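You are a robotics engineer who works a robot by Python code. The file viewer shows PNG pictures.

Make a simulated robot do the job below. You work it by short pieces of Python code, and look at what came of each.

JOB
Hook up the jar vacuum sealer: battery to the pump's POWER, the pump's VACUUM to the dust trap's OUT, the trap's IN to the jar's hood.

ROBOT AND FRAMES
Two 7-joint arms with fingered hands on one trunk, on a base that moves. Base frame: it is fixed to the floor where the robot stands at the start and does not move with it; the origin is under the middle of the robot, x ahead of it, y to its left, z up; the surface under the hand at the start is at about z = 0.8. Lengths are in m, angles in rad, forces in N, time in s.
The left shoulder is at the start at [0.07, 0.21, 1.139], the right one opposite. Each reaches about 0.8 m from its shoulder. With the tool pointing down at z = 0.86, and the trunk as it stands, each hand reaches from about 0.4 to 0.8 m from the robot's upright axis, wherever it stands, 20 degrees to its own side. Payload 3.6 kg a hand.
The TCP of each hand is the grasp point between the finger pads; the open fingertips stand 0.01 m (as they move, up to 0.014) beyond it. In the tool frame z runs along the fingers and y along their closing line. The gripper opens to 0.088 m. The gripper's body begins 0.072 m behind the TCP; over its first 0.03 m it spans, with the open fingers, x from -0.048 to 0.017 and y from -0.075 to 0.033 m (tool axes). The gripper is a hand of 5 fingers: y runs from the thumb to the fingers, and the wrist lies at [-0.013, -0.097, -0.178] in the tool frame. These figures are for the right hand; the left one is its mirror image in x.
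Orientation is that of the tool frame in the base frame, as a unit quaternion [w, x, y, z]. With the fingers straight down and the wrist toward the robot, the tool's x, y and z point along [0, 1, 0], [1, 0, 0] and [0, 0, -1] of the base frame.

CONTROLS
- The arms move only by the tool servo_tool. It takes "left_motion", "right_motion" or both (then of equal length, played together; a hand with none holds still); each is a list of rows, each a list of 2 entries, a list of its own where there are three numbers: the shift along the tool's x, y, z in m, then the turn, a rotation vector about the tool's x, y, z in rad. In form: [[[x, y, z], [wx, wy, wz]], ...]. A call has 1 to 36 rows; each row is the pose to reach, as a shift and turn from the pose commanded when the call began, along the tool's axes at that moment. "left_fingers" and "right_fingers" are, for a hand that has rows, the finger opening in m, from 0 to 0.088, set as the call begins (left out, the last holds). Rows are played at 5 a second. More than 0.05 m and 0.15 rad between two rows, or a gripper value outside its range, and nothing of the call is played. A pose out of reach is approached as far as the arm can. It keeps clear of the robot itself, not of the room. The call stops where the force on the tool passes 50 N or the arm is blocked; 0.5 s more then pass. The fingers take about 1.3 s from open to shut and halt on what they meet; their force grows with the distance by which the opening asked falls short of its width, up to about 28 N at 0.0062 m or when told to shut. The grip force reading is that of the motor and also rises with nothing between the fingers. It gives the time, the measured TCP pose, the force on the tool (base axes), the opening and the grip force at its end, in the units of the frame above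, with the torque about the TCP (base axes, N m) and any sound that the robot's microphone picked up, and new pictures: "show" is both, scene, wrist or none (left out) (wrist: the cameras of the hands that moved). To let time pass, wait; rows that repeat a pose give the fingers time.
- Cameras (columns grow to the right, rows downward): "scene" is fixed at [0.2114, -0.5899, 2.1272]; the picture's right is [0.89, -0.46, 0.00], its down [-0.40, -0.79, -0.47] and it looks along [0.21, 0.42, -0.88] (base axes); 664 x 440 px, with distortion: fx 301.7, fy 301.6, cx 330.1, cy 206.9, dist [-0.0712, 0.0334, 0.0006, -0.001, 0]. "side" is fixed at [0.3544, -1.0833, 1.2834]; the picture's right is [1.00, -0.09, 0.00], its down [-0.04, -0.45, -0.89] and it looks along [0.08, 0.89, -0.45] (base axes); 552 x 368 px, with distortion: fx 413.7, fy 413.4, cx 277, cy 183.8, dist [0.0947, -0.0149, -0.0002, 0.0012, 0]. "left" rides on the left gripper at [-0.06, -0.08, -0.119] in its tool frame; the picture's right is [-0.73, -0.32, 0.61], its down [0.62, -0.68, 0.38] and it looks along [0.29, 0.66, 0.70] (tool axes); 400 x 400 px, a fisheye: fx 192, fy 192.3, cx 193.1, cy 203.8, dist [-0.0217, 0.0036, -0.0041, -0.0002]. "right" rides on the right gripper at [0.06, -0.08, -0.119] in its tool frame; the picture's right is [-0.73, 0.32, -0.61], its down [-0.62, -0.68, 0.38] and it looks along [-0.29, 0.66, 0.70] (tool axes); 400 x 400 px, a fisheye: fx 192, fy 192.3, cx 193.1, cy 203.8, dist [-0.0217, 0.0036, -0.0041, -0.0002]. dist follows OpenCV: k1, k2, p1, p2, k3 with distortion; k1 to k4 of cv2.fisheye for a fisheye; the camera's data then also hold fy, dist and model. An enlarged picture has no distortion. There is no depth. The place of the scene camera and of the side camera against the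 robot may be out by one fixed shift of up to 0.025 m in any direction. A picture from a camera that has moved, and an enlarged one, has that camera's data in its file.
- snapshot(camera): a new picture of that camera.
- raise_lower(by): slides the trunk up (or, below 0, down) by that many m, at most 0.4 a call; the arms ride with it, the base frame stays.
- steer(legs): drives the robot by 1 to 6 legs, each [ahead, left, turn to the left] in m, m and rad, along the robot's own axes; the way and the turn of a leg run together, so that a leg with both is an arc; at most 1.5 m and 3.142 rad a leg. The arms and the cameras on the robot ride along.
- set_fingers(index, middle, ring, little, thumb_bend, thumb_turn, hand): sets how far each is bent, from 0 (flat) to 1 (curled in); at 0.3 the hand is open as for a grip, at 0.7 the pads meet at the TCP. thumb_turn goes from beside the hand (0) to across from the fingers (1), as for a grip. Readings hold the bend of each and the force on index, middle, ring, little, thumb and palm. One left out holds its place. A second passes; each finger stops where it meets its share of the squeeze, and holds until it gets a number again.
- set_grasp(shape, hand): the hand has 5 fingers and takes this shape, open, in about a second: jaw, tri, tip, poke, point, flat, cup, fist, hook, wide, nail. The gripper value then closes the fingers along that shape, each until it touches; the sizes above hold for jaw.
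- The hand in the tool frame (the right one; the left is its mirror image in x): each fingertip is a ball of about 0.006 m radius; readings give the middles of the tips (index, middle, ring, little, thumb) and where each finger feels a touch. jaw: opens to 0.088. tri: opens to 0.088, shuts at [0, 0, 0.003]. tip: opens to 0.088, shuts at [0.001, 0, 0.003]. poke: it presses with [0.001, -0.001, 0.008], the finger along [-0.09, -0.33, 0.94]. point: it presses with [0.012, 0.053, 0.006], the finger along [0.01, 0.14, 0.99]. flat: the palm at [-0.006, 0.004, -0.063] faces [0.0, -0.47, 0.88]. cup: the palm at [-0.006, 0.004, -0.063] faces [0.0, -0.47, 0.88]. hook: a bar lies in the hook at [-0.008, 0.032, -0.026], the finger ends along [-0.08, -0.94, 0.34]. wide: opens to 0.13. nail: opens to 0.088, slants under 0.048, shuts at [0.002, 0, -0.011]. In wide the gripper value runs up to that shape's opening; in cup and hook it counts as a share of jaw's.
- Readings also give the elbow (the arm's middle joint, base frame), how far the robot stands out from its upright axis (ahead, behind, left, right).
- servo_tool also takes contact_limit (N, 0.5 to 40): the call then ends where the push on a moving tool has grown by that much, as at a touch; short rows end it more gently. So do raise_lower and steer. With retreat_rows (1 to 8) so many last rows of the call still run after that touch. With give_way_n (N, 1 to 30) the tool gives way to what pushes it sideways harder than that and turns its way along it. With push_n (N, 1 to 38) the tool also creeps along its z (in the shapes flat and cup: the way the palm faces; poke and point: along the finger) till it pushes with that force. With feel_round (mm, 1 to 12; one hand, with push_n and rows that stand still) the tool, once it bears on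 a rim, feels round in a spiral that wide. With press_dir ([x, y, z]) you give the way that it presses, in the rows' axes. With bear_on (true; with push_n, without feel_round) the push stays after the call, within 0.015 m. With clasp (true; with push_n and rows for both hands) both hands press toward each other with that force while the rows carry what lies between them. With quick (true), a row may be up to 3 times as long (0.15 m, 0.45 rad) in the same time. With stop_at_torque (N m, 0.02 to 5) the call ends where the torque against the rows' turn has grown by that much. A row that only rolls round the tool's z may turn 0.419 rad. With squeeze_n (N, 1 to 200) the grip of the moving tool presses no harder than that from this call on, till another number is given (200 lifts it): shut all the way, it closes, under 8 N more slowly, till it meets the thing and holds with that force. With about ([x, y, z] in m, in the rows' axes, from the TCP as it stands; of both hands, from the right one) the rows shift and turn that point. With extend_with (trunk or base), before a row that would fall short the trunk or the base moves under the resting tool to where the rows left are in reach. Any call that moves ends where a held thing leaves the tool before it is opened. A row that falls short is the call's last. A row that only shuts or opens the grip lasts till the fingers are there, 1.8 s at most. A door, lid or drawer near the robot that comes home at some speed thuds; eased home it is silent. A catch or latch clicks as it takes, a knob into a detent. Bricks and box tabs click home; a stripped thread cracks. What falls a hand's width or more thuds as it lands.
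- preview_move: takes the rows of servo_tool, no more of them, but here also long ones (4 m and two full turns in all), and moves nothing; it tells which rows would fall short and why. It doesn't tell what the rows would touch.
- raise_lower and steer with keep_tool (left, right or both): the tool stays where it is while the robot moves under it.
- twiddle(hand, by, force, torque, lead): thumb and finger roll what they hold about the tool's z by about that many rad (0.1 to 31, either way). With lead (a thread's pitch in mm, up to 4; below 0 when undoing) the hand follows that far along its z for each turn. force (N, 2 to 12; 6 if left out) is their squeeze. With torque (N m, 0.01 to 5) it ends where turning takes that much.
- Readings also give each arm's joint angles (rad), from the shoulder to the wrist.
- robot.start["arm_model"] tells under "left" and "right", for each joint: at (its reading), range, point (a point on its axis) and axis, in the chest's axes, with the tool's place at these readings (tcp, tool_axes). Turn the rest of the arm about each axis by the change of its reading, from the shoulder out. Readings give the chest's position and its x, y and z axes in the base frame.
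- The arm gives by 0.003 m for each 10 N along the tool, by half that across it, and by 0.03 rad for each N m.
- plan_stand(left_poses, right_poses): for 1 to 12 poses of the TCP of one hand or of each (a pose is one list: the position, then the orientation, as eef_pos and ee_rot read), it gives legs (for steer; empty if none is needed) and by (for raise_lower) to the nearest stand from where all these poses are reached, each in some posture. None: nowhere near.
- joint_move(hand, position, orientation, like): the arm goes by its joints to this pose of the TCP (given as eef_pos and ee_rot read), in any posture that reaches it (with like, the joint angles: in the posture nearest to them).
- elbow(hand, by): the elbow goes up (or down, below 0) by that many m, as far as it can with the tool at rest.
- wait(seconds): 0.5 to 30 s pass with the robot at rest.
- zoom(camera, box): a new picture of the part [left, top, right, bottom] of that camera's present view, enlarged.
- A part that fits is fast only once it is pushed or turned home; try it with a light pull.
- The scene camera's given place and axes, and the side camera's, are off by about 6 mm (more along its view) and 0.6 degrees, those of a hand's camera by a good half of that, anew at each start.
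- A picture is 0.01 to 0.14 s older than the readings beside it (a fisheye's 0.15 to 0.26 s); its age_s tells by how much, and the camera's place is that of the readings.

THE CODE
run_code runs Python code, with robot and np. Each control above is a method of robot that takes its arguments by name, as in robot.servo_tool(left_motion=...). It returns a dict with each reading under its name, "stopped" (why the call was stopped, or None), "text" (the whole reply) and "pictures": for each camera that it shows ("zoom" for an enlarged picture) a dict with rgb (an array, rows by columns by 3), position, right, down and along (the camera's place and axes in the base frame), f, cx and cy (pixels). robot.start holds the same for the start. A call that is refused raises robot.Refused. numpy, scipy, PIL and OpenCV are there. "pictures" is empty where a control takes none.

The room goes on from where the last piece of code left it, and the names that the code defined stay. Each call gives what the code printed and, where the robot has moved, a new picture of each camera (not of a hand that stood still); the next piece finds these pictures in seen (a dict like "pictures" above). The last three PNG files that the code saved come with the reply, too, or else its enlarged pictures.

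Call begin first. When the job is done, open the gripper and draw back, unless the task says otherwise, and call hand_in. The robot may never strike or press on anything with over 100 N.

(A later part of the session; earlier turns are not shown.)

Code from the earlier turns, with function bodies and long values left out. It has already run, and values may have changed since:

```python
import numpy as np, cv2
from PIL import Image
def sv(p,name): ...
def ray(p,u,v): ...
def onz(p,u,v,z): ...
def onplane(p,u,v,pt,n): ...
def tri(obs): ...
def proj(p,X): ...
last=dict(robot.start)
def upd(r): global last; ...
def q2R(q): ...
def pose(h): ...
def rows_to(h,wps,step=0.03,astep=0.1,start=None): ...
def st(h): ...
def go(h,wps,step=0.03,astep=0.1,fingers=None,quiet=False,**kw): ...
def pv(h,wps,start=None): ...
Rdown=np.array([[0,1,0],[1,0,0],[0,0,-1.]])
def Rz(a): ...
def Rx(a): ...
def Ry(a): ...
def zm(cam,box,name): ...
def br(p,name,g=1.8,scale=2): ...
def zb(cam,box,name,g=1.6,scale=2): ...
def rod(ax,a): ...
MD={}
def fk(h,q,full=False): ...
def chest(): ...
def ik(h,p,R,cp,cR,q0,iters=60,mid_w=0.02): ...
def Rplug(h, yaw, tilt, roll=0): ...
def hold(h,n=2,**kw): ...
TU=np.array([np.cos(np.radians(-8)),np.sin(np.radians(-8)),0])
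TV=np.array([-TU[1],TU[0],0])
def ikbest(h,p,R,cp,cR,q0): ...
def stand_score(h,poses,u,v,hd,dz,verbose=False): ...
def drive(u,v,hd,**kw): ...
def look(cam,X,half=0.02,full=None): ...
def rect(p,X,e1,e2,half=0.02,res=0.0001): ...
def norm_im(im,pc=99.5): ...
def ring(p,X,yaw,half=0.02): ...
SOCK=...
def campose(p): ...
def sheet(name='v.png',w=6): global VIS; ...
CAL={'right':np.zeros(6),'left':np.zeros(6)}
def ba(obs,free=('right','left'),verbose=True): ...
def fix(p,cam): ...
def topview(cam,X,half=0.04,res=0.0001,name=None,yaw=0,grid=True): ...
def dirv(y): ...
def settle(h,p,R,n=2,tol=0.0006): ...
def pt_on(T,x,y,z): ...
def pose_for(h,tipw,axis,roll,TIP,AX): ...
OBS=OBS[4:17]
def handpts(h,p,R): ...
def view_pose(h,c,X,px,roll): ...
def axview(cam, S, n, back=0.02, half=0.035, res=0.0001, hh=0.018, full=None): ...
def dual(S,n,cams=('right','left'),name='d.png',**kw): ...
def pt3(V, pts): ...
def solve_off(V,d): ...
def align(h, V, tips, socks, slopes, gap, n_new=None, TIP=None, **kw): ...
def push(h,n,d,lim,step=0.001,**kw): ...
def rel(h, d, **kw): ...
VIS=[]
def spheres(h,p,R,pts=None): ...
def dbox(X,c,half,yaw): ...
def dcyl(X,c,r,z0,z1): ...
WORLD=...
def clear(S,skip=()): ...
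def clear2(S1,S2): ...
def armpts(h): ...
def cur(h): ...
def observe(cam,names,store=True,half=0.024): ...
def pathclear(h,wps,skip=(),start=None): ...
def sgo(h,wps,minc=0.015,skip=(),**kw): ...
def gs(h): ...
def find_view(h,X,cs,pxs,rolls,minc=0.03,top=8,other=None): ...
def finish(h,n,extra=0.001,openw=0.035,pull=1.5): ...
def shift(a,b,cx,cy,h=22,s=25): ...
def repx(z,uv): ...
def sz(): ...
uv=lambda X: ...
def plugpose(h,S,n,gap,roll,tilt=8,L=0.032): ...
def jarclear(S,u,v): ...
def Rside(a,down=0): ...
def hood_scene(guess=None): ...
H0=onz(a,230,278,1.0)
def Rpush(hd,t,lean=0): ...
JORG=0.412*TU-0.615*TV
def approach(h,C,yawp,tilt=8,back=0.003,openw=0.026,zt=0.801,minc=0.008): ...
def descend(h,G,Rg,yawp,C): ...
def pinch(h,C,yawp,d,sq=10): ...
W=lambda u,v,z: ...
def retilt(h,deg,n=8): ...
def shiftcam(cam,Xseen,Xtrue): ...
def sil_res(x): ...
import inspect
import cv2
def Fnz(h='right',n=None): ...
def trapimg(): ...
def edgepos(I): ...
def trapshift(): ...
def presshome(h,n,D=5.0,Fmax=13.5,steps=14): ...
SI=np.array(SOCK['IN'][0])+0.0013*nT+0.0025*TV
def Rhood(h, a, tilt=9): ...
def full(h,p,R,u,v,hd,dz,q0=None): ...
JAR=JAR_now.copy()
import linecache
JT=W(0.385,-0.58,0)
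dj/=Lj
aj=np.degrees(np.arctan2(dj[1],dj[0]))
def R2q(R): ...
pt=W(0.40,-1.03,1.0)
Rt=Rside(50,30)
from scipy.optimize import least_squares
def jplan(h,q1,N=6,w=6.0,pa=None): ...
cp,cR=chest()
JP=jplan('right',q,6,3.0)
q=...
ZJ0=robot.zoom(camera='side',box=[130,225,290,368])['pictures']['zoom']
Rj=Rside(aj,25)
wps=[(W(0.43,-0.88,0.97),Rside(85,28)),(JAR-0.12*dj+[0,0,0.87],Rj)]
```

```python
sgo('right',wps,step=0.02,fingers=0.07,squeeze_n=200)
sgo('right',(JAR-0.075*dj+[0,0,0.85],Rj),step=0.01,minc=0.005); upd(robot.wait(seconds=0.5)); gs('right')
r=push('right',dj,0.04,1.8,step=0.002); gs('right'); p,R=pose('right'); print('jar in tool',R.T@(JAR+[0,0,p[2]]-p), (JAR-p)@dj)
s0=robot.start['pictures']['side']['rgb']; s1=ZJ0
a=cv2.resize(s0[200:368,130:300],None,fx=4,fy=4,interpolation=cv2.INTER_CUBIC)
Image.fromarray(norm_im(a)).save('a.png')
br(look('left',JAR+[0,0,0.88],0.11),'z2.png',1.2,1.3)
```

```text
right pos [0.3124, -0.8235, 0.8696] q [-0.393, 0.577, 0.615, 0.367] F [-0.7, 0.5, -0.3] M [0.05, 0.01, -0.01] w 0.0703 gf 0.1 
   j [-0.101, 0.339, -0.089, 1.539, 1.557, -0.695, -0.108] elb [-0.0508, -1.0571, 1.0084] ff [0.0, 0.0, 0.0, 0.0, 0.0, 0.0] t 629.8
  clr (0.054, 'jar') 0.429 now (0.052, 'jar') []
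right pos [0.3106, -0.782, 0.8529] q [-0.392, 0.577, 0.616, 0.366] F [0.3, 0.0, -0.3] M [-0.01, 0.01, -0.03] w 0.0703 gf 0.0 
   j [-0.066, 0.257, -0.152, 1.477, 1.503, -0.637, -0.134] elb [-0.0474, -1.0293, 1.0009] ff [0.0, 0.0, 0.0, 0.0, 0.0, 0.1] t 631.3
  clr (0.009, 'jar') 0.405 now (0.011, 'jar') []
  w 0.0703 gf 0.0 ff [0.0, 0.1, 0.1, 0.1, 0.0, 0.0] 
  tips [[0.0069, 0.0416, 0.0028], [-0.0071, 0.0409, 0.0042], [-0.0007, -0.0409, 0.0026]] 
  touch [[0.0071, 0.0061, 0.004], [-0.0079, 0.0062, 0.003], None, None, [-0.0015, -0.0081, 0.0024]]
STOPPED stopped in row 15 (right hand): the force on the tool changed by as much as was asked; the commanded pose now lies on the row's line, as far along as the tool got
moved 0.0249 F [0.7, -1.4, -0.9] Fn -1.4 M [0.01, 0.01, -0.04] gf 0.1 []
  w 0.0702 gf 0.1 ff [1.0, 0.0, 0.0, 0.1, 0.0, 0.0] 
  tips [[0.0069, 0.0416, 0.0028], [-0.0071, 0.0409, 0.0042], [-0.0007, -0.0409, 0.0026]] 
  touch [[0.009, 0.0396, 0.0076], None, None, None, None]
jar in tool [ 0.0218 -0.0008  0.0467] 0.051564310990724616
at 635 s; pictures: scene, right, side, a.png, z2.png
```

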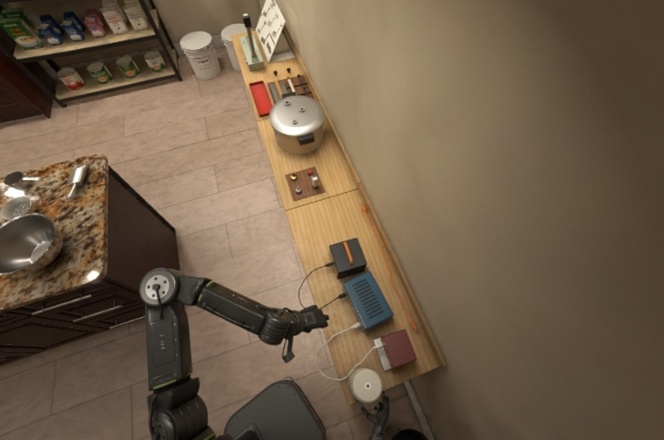

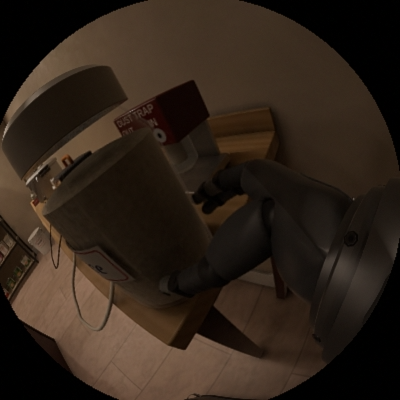

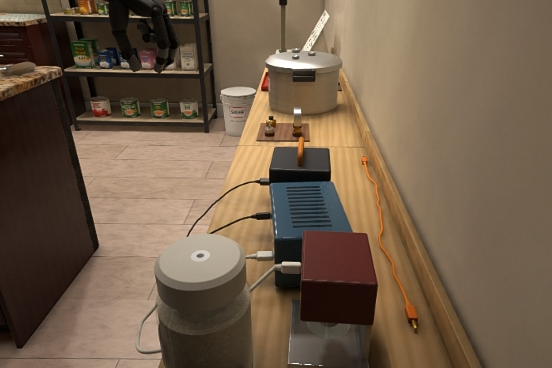

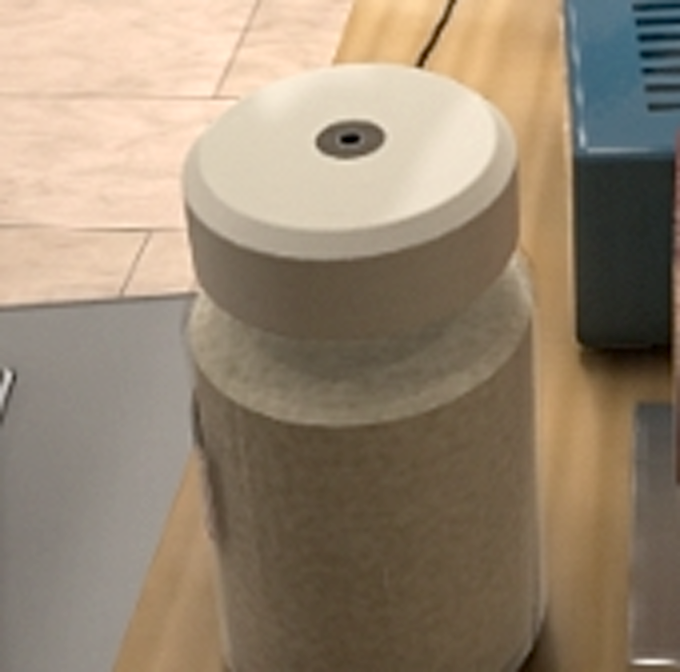

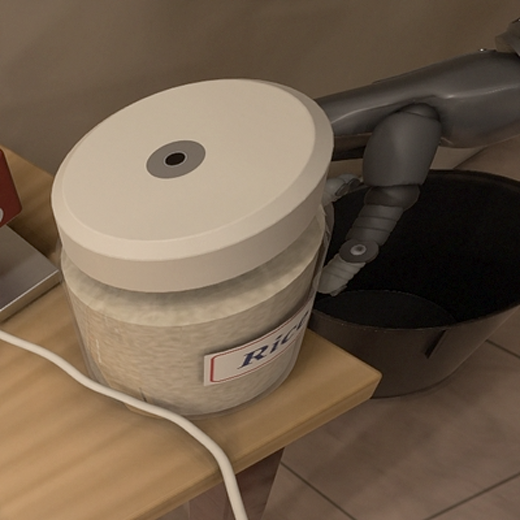

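```python
p,R=pose('right')
rel('right',0.002*R[:,1]+0.003*dj); print(last['right_finger forces'])
ps_,R0j=pose('right'); h0=hood_scene(); J0_=JORG+h0-H0; print(uv(J0_))
Jc=J0_.copy()
for i in range(3):
    p,R=pose('right'); c=R.T@(np.array([Jc[0],Jc[1],p[2]])-p)
    rows=[[(R.T@dj*0.010*k/5).tolist(),(R.T@np.array([0,0,-np.radians(1.5)*k/5])).tolist()] for k in range(1,6)]; rows+=[rows[-1]]*2
    r=upd(robot.servo_tool(right_motion=rows,about=c.tolist())); p,R=pose('right')
    hh=hood_scene(Jc+0.008*dj); Jc=JORG+hh-H0
    print(r['stopped'],'hand',round((p-ps_)@dj,4),'jar',uv(Jc),'F',last['right_force'],last['right_finger forces'])
br(look('left',Jc+[0,0,0.88],0.12),'z2.png',1.2,1.3)
```

```text
rel moved [0.0029 0.0011 0.    ] F [0.5, -3.7, 0.2] None []
[3.0, 0.0, 0.1, 0.0, 0.1, 0.0]
[ 0.4008 -0.6562]
None hand 0.0113 jar [ 0.3994 -0.6516] F [3.5, -6.3, -0.2] [6.0, 0.0, 0.0, 0.0, 1.4, 0.1]
None hand 0.0177 jar [ 0.3967 -0.6435] F [0.8, -8.4, 1.8] [4.2, 1.3, 0.1, 0.0, 4.8, 0.1]
None hand 0.0282 jar [ 0.3937 -0.6331] F [1.5, -7.2, 0.1] [4.0, 0.6, 0.1, 0.0, 4.7, 0.0]
at 642 s; pictures: scene, right, side, z2.png
```

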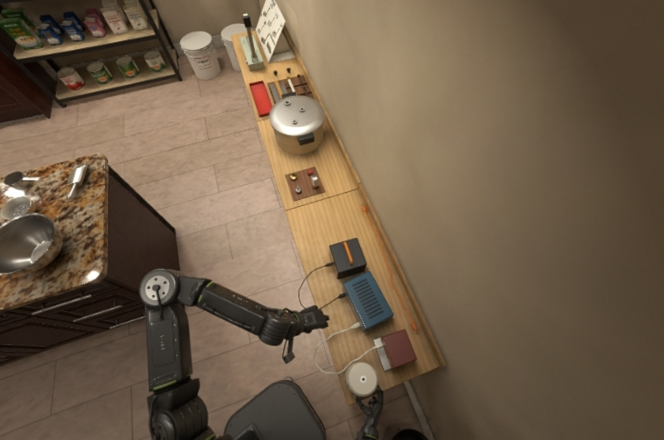

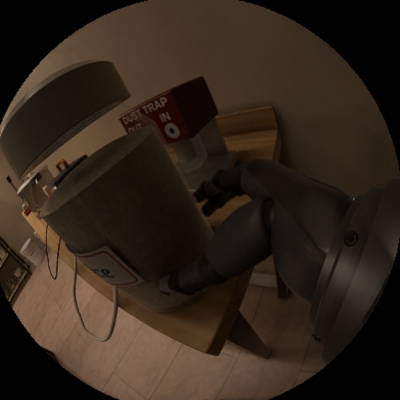

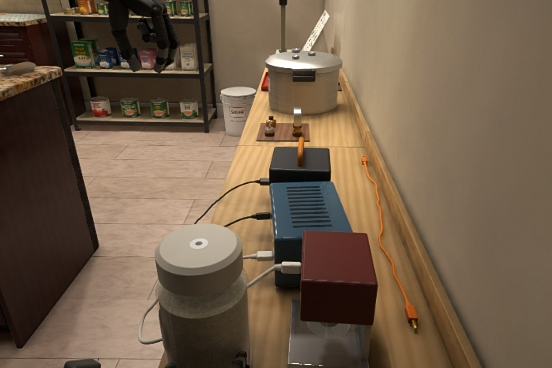

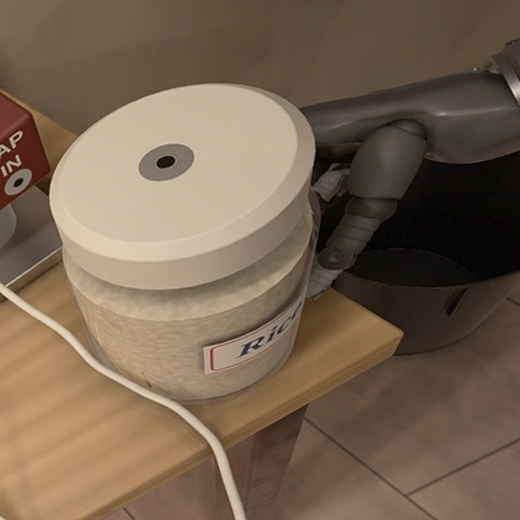

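```python
JT=W(0.386,-0.581,0)
for i in range(7):
    d=JT-Jc; d[2]=0; L=np.linalg.norm(d)
    if d@TV<0.002: break
    d/=L; stp=min(0.010,L)
    if abs(np.degrees(np.arctan2(d[1],d[0]))-88)>15: d=dirv(88)
    p,R=pose('right'); c=R.T@(np.array([Jc[0],Jc[1],p[2]])-p)
    rows=[[(R.T@d*stp*k/5).tolist(),(R.T@np.array([0,0,-np.radians(1.5)*k/5])).tolist()] for k in range(1,6)]; rows+=[rows[-1]]*2
    r=upd(robot.servo_tool(right_motion=rows,about=c.tolist())); p,R=pose('right')
    hh=hood_scene(Jc+stp*d); Jc=JORG+hh-H0
    print(r['stopped'],'hand',round((p-ps_)@dj,4),'jar',uv(Jc),'F',last['right_force'],last['right_finger forces'])
    if np.linalg.norm(last['right_force'])>11: break
JAR=Jc.copy(); JAR[2]=0
br(look('left',Jc+[0,0,0.88],0.14),'z2.png',1.2,1.3)
```

```text
None hand 0.0402 jar [ 0.3922 -0.6228] F [0.7, -6.1, 0.4] [3.4, 0.3, 0.1, 0.0, 4.6, 0.1]
None hand 0.0507 jar [ 0.3904 -0.6123] F [-0.8, -5.8, 0.0] [3.4, 0.3, 0.1, 0.0, 4.6, 0.0]
None hand 0.0601 jar [ 0.3892 -0.6037] F [-0.4, -7.0, 0.2] [3.7, 0.2, 0.1, 0.1, 4.7, 0.0]
None hand 0.0695 jar [ 0.388 -0.593] F [-0.1, -7.7, 1.0] [4.2, 0.6, 0.1, 0.1, 4.5, 0.1]
None hand 0.0805 jar [ 0.3865 -0.5822] F [0.6, -6.7, 0.5] [4.1, 0.3, 0.1, 0.0, 4.2, 0.0]
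at 650 s; pictures: scene, right, side, z2.png
```

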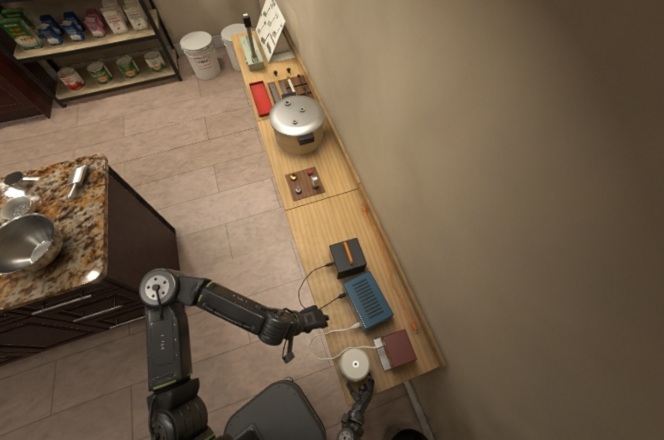

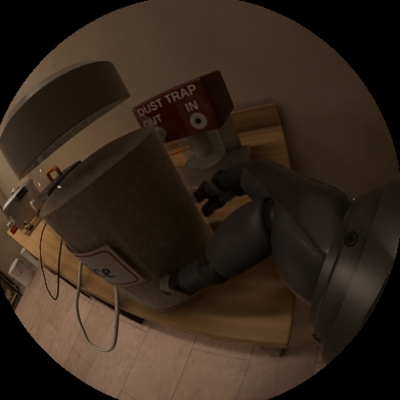

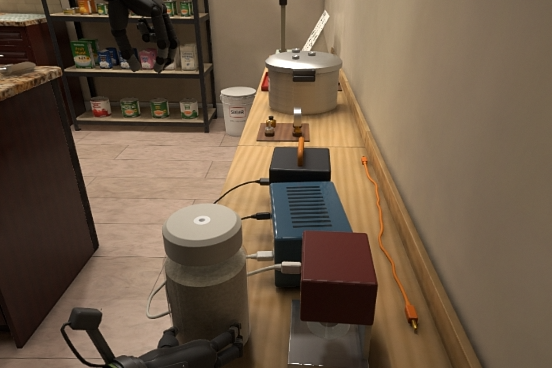

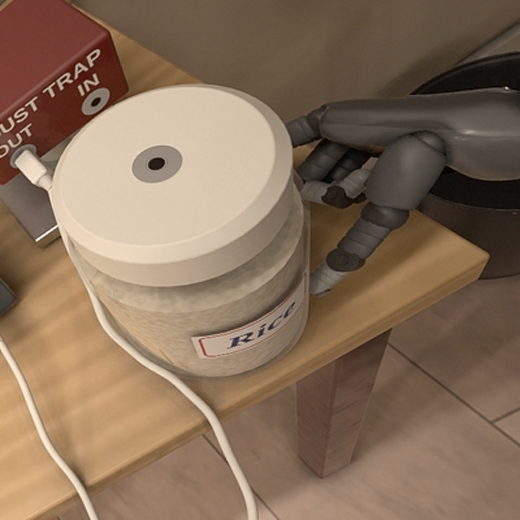

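```python
p,R=pose('right')
rel('right',-0.015*dirv(84),step=0.002)
JAR=JORG+hood_scene(JAR)-H0; JAR[2]=0; print(uv(JAR),np.linalg.norm(JAR-JORG))
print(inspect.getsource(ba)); print(len(OBS),CAL)
SOCK['IN'][0]=SI.copy(); SOCK['IN'][1]=-9.5
p,R=pose('right'); sgo('right',(p-0.04*dirv(84)+[0,0,0.03],R),step=0.01,minc=0.0); upd(robot.wait(seconds=0.6))
VIS.clear(); o1=observe('right',['IN'],store=False); o2=observe('left',['IN'],store=False)
p,R=pose('right'); sgo('right',(p-0.01*dirv(84)+[0,0,0.07]+0.02*TU,Rside(80,40)),step=0.01,minc=0.01); upd(robot.wait(seconds=0.6))
o3=observe('right',['IN'],store=False)
Image.fromarray(np.hstack(VIS)).save('a.png')
```

```text
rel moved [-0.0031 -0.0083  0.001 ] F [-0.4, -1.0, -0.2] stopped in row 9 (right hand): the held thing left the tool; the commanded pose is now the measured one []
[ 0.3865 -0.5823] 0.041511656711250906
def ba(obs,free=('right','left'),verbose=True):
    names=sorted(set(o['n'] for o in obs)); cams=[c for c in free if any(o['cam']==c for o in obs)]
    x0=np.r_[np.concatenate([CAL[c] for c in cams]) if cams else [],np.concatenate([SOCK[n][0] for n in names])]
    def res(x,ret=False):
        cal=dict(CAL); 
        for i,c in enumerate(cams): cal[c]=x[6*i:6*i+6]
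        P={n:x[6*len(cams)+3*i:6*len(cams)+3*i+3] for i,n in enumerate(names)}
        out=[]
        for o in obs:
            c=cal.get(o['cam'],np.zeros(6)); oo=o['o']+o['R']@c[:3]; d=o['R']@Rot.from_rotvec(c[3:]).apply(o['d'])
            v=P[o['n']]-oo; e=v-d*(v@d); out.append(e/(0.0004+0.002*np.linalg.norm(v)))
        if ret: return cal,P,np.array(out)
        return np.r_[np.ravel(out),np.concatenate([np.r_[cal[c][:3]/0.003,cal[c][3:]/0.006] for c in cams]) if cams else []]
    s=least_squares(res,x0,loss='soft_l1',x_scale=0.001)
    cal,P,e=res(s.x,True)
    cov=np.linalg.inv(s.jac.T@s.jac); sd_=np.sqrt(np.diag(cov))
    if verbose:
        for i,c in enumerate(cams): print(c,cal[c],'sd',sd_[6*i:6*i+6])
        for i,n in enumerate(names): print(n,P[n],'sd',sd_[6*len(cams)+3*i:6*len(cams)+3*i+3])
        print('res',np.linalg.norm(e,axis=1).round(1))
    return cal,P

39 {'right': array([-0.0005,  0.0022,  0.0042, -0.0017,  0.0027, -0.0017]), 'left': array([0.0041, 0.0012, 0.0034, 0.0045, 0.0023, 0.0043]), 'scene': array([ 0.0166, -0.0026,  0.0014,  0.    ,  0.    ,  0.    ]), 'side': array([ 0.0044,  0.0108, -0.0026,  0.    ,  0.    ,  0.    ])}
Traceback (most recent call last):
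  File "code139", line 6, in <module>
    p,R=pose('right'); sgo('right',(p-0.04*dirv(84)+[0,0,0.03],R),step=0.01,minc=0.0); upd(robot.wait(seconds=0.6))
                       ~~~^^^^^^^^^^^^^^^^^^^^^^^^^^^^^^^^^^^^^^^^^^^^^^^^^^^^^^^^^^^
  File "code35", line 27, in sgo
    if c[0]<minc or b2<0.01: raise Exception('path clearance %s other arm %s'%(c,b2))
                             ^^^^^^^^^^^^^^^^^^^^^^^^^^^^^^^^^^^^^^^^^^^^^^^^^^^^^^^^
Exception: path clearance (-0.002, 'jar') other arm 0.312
at 652 s; pictures: scene, right, side, 983_zoom.png
```

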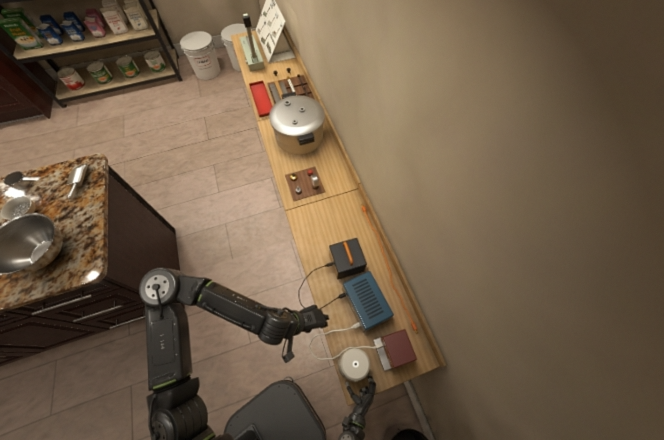

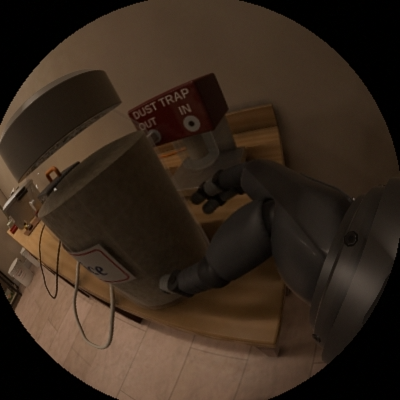

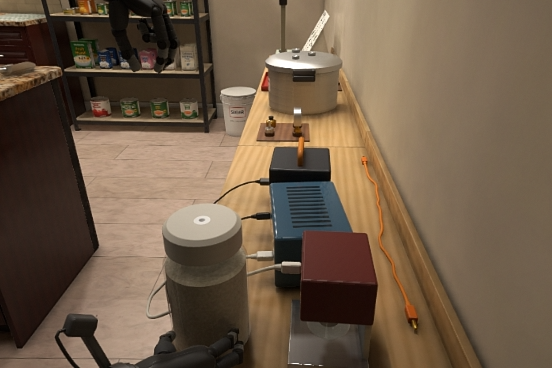

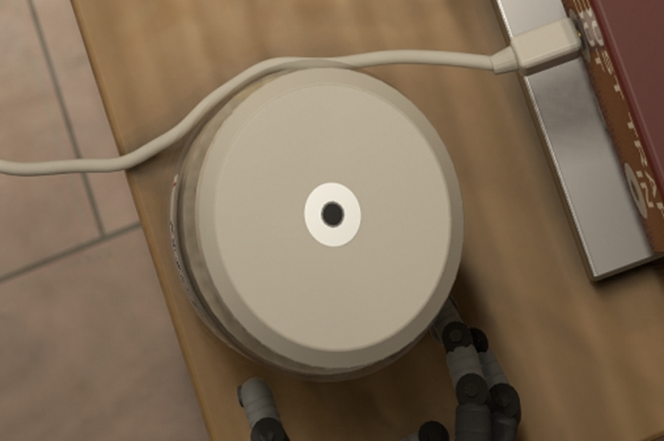

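```python
VIS.clear(); NEW=[]
def obs1(cam,n):
    k=len(OBS); observe(cam,[n],store=True); 
    while len(OBS)>k: NEW.append(OBS.pop())
upd(robot.wait(seconds=0.5)); obs1('right','IN'); obs1('left','IN')
p,R=pose('right'); go('right',(p-0.04*dirv(84)+[0,0,0.02],R),step=0.01,quiet=True); upd(robot.wait(seconds=0.6)); obs1('right','IN')
p,R=pose('right'); sgo('right',(p+[0,0,0.07]+0.04*TU,Rside(75,45)),step=0.01,minc=0.01); upd(robot.wait(seconds=0.6)); obs1('right','IN')
p,R=pose('right'); sgo('right',(W(0.50,-0.72,1.02),Rside(60,65)),step=0.01,minc=0.01); upd(robot.wait(seconds=0.6)); obs1('right','IN')
Image.fromarray(np.hstack(VIS)).save('a.png')
cal,P=ba(NEW,free=()); print(uv(P['IN']),uv(SI))
```

```text
39 right IN [ 0.4261 -0.6819  0.9027] {'score': 0.8157, 'r': 0.0106, 'res': 0.1604} True
39 left IN [ 0.4261 -0.6818  0.9008] {'score': 0.8028, 'r': 0.0107, 'res': 0.2714} True
39 right IN [ 0.4262 -0.6816  0.9022] {'score': 0.8198, 'r': 0.0106, 'res': 0.2068} True
right pos [0.3332, -0.7311, 0.9426] q [-0.233, 0.733, 0.563, 0.303] F [0.0, 0.0, 0.1] M [0.02, 0.04, -0.01] w 0.0701 gf 0.0 
   j [-0.051, 0.019, -0.255, 1.958, 0.068, -0.934, 0.956] elb [-0.0557, -0.9557, 0.9932] ff [0.0, 0.1, 0.1, 0.0, 0.2, 0.0] t 656.9
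  clr (0.03, 'jar') 0.247 now (0.033, 'jar') []
39 right IN [ 0.4263 -0.6807  0.9004] {'score': 0.7943, 'r': 0.0108, 'res': 0.2228} True
right pos [0.3939, -0.7824, 1.0193] q [-0.109, 0.844, 0.491, 0.187] F [-0.1, 0.1, 0.0] M [0.01, -0.01, -0.01] w 0.0701 gf 0.1 
   j [1.559, 0.654, -1.972, 1.946, 0.592, -1.258, 2.452] elb [0.2161, -1.0796, 1.2878] ff [0.0, 0.0, 0.0, 0.1, 0.0, 0.0] t 662.2
  clr (0.038, 'jar') 0.22 now (0.092, 'trap') []
39 right IN [ 0.4261 -0.6821  0.9014] {'score': 0.8064, 'r': 0.0107, 'res': 0.3174} True
IN [ 0.4253 -0.6819  0.9024] sd [0.001  0.0006 0.0008]
res [0.6 0.5 0.1 1.1 0.7]
[ 0.516  -0.6161] [ 0.5168 -0.6172]
at 663 s; pictures: scene, right, side, a.png
```

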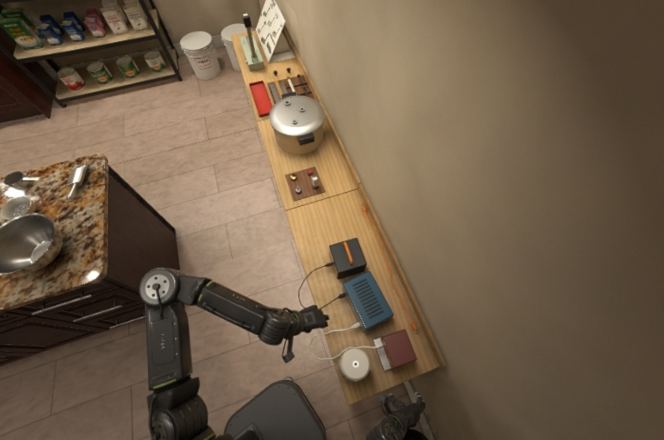

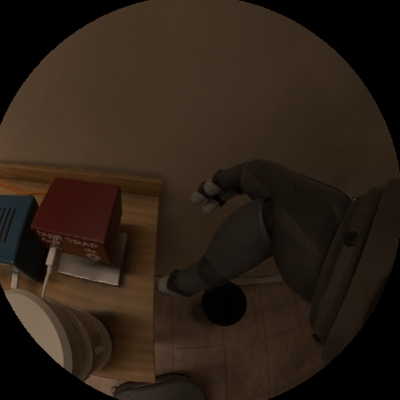

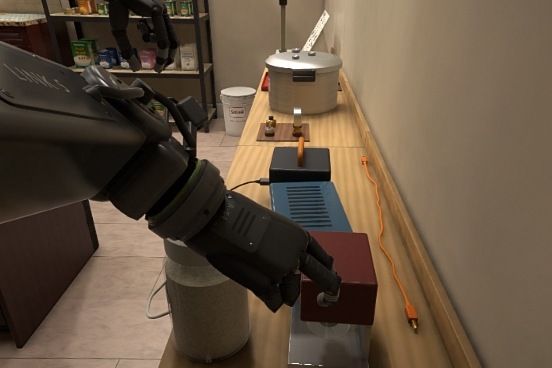

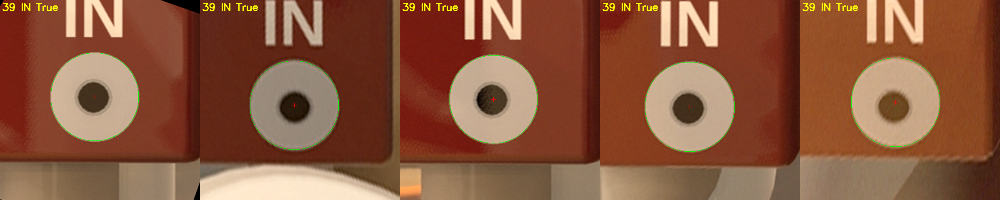

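```python
SI=np.array([0.4256,-0.6818,0.9022]); SOCK['IN'][0]=SI.copy()
T1=topview('right',np.array([0.474,-0.659,0.952]),half=0.08,res=0.0002,yaw=-10)
T2=topview('scene',np.array([0.474,-0.659,0.952]),half=0.08,res=0.0002,yaw=-10)
im=np.hstack([T1[2],T2[2]]).copy()
for y in range(0,800,50): cv2.line(im,(0,y),(1600,y),(0,255,0),1) if y%100==0 else None
Image.fromarray(im).save('a.png')
```

```text
at 663 s; pictures: a.png
```

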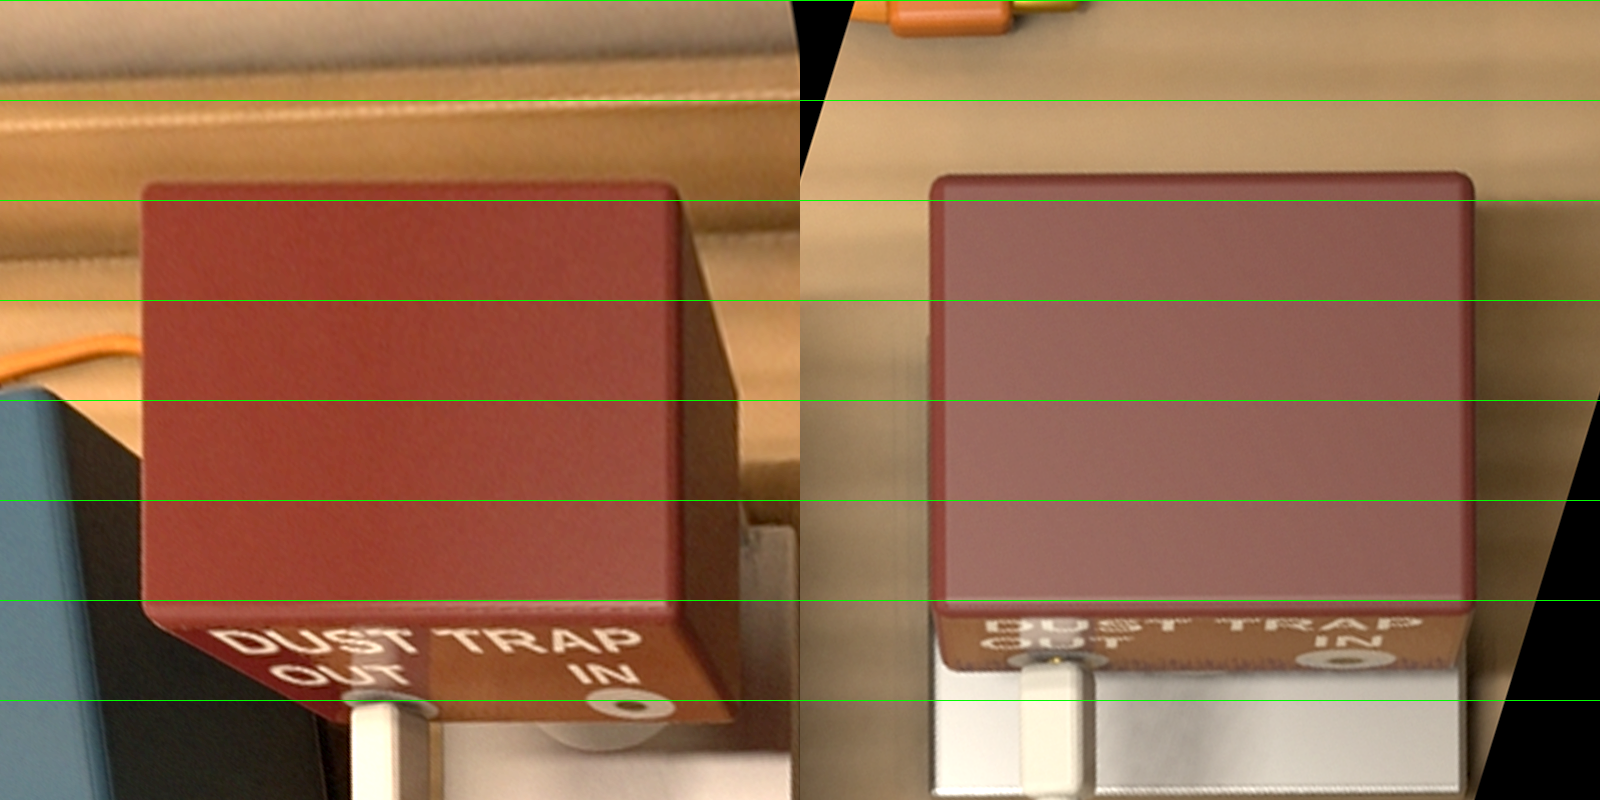

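```python
nT2=dirv(-9.8); SOCK['IN'][1]=-9.8
WORLD['trap']=lambda X:np.minimum(dbox(X,(0.4735,-0.6585,0.918),(0.0445,0.056,0.034),-9.8),dbox(X,(0.4745,-0.6585,0.843),(0.056,0.06,0.042),-9.8)+np.where(X[:,2]>0.83,0.02,0))
wps=[(W(0.48,-0.80,1.10),Rside(30,75)),(W(0.46,-0.84,1.14),Rz(5)@Ry(-15)@Rdown)]
pv('right',wps)
PA=W(0.695,0.048,0.808)
Rn=Rz(-8)@Ry(-12)@Rdown
nud=[(PA+0.012*TU-0.025*TV-Rn@np.array([0.012,0.053,0.0]),Rn)]
pick=[(W(0.635,0.03,0.808),Rplug('right',y,8)) for y in (82,55)]
for u,v in ((-0.03,0.2),(0.02,0.2),(0.02,0.3),(0.02,0.1)):
    for dz in (0.0,0.07,0.15):
        print(u,v,dz,stand_score('right',nud+pick,u,v,-8,dz).round(2))
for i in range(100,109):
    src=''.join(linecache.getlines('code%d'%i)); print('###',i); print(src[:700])
```

```text
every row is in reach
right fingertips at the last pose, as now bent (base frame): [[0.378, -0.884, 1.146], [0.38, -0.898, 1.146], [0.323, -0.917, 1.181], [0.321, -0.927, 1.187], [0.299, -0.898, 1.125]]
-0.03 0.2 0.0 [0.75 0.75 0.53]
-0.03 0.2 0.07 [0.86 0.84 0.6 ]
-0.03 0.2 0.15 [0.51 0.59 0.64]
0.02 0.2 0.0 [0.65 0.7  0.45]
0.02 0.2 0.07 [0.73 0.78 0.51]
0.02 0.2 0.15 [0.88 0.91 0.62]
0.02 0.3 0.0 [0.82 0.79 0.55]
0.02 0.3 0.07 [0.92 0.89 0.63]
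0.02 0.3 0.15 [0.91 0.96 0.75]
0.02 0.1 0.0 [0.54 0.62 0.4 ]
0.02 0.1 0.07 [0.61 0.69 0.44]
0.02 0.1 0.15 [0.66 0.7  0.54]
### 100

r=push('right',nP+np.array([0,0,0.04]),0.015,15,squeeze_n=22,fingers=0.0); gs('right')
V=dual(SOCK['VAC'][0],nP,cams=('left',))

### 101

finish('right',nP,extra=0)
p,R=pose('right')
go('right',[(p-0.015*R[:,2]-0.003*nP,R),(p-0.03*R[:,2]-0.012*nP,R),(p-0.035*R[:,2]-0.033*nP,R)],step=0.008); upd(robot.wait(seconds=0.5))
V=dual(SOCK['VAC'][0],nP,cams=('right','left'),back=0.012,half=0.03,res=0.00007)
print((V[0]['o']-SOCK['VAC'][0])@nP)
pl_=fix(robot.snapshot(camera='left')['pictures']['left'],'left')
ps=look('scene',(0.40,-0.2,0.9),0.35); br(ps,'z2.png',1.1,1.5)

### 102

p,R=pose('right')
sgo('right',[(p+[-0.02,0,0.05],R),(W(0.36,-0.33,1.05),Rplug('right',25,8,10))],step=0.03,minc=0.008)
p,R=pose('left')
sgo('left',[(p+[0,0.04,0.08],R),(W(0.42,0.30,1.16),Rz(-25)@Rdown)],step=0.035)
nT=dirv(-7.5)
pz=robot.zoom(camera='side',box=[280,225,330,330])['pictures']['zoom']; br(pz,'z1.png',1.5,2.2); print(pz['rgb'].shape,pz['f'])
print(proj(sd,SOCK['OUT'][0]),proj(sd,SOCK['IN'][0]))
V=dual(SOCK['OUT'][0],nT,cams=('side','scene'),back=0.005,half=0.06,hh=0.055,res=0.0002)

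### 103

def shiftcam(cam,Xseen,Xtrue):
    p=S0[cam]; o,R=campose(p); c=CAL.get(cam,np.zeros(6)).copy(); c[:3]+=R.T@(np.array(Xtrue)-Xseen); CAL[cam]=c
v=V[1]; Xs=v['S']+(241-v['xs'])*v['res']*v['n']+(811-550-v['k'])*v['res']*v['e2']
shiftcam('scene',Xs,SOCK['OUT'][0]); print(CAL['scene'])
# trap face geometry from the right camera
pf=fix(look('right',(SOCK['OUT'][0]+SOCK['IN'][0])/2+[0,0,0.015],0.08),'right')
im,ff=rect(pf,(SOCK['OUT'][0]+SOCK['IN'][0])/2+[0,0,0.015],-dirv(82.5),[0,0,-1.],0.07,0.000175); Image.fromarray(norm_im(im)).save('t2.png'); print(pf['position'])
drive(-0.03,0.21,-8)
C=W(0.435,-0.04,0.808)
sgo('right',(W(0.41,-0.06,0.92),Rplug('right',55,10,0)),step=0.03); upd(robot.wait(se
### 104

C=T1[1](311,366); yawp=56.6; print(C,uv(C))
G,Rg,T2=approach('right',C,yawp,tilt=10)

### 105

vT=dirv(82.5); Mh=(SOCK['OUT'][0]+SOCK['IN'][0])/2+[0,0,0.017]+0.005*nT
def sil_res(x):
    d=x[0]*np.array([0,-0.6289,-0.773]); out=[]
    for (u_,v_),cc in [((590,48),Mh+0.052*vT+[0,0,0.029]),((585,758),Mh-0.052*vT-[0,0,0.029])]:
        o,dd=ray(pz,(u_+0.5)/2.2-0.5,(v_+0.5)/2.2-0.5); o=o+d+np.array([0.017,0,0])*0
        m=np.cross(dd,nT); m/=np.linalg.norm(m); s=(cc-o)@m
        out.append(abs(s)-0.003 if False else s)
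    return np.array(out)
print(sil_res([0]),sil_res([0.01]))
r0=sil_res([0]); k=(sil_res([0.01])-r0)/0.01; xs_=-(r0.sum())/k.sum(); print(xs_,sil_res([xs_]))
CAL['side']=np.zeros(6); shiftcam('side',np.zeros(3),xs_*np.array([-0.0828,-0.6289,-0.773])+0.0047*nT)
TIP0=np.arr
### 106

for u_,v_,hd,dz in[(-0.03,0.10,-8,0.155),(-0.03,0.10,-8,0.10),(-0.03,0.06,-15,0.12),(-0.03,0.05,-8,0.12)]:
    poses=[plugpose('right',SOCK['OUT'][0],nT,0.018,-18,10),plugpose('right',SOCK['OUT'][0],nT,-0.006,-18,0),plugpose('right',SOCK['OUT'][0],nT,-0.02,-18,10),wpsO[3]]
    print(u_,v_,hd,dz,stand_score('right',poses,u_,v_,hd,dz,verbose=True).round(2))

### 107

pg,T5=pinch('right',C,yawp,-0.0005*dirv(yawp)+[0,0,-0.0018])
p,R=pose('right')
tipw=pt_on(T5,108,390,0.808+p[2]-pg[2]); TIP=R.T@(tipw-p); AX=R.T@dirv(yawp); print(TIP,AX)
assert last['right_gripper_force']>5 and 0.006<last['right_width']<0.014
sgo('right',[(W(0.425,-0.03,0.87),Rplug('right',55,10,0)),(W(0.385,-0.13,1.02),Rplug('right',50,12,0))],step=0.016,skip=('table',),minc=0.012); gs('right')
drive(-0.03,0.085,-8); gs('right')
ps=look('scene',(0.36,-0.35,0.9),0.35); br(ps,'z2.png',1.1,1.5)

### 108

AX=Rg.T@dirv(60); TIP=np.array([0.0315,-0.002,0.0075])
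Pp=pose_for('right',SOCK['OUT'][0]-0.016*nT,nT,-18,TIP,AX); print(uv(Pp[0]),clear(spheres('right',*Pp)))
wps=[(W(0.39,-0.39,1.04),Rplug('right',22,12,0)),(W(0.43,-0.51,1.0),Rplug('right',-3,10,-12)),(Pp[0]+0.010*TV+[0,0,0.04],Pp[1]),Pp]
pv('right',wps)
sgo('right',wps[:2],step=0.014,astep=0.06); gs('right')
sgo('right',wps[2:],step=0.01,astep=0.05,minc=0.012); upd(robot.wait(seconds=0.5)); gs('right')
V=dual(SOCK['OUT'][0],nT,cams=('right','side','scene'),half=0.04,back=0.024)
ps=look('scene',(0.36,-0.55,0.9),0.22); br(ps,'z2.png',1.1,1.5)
at 663 s; pictures: scene, side
```

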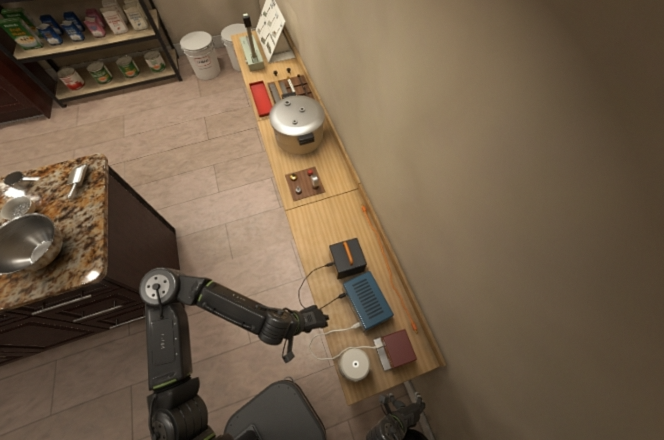

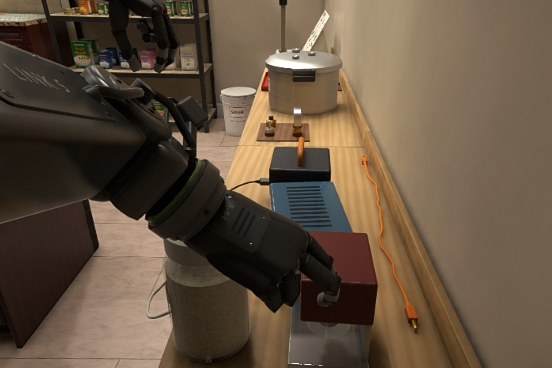

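```python
sgo('right',wps,step=0.025,fingers=0.012)
drive(-0.03,-0.42,-8); st('right')
HOOD=JAR+[0,0,1.0]
RI=plugpose('right',SI,nT2,0.02,65,9)[1]; pI=plugpose('right',SI,nT2,0.02,65,9)[0]
RTR=Rplug('right',-5,9,60)
wpsR=[(W(0.50,-0.62,1.22),Rplug('right',45,9,25)),(W(0.47,-0.68,1.25),RTR)]
wpsI=[(W(0.47,-0.71,1.08),RI),(pI-0.05*RI[:,2]+[0,0,0.02],RI),(pI,RI)]
pv('right',wpsR+wpsI); print(pathclear('right',wpsR+wpsI))
RH=Rhood('left',-60)
wpsL=[(W(0.42,-0.25,1.2),Rhood('left',-50,50)),(W(0.36,-0.42,1.25),RH)]
pv('left',wpsL+[(W(0.31,-0.56,1.2),RH),(HOOD+[0,0,0.05],RH)]); print(pathclear('left',wpsL))
```

```text
right pos [0.3391, -0.8954, 1.1383] q [0.09, 0.669, 0.731, 0.096] F [0.4, -0.7, 0.0] M [0.01, -0.02, -0.03] w 0.01 gf 0.0 
   j [2.286, 1.016, -2.429, 2.41, 0.646, -1.124, 1.751] elb [0.1217, -1.18, 1.3976] ff [0.1, 0.0, 0.1, 0.0, 0.1, 0.1] t 667.1
  clr (0.104, 'trap') 0.221 now (0.236, 'wall') []
drive None [-0.0869, -0.4129, -0.13] want [-0.0882 -0.4117] -0.13962634015954636 [0.518, 0.267, 0.559, 0.533]
right pos [0.3573, -0.6939, 1.1392] q [0.104, 0.775, 0.618, 0.083] F [0.2, 0.1, -0.1] M [0.02, 0.0, 0.0] w 0.01 gf 0.0 
   j [2.285, 1.019, -2.429, 2.412, 0.639, -1.126, 1.758] elb [0.0626, -0.8999, 1.3987] ff [0.1, 0.1, 0.0, 0.0, 0.0, 0.1] t 670.6
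every row is in reach
right fingertips at the last pose, as now bent (base frame): [[0.381, -0.679, 0.891], [0.368, -0.676, 0.89], [0.34, -0.707, 0.926], [0.329, -0.707, 0.928], [0.376, -0.668, 0.912]]
((0.009, 'jar'), 0.273)
every row is in reach
left fingertips at the last pose, as now bent (base frame): [[0.288, -0.642, 1.041], [0.289, -0.644, 1.056], [0.285, -0.593, 1.077], [0.284, -0.589, 1.087], [0.317, -0.627, 1.049]]
((0.207, 'handle'), 0.102)
at 671 s; pictures: scene, right, left, side
```

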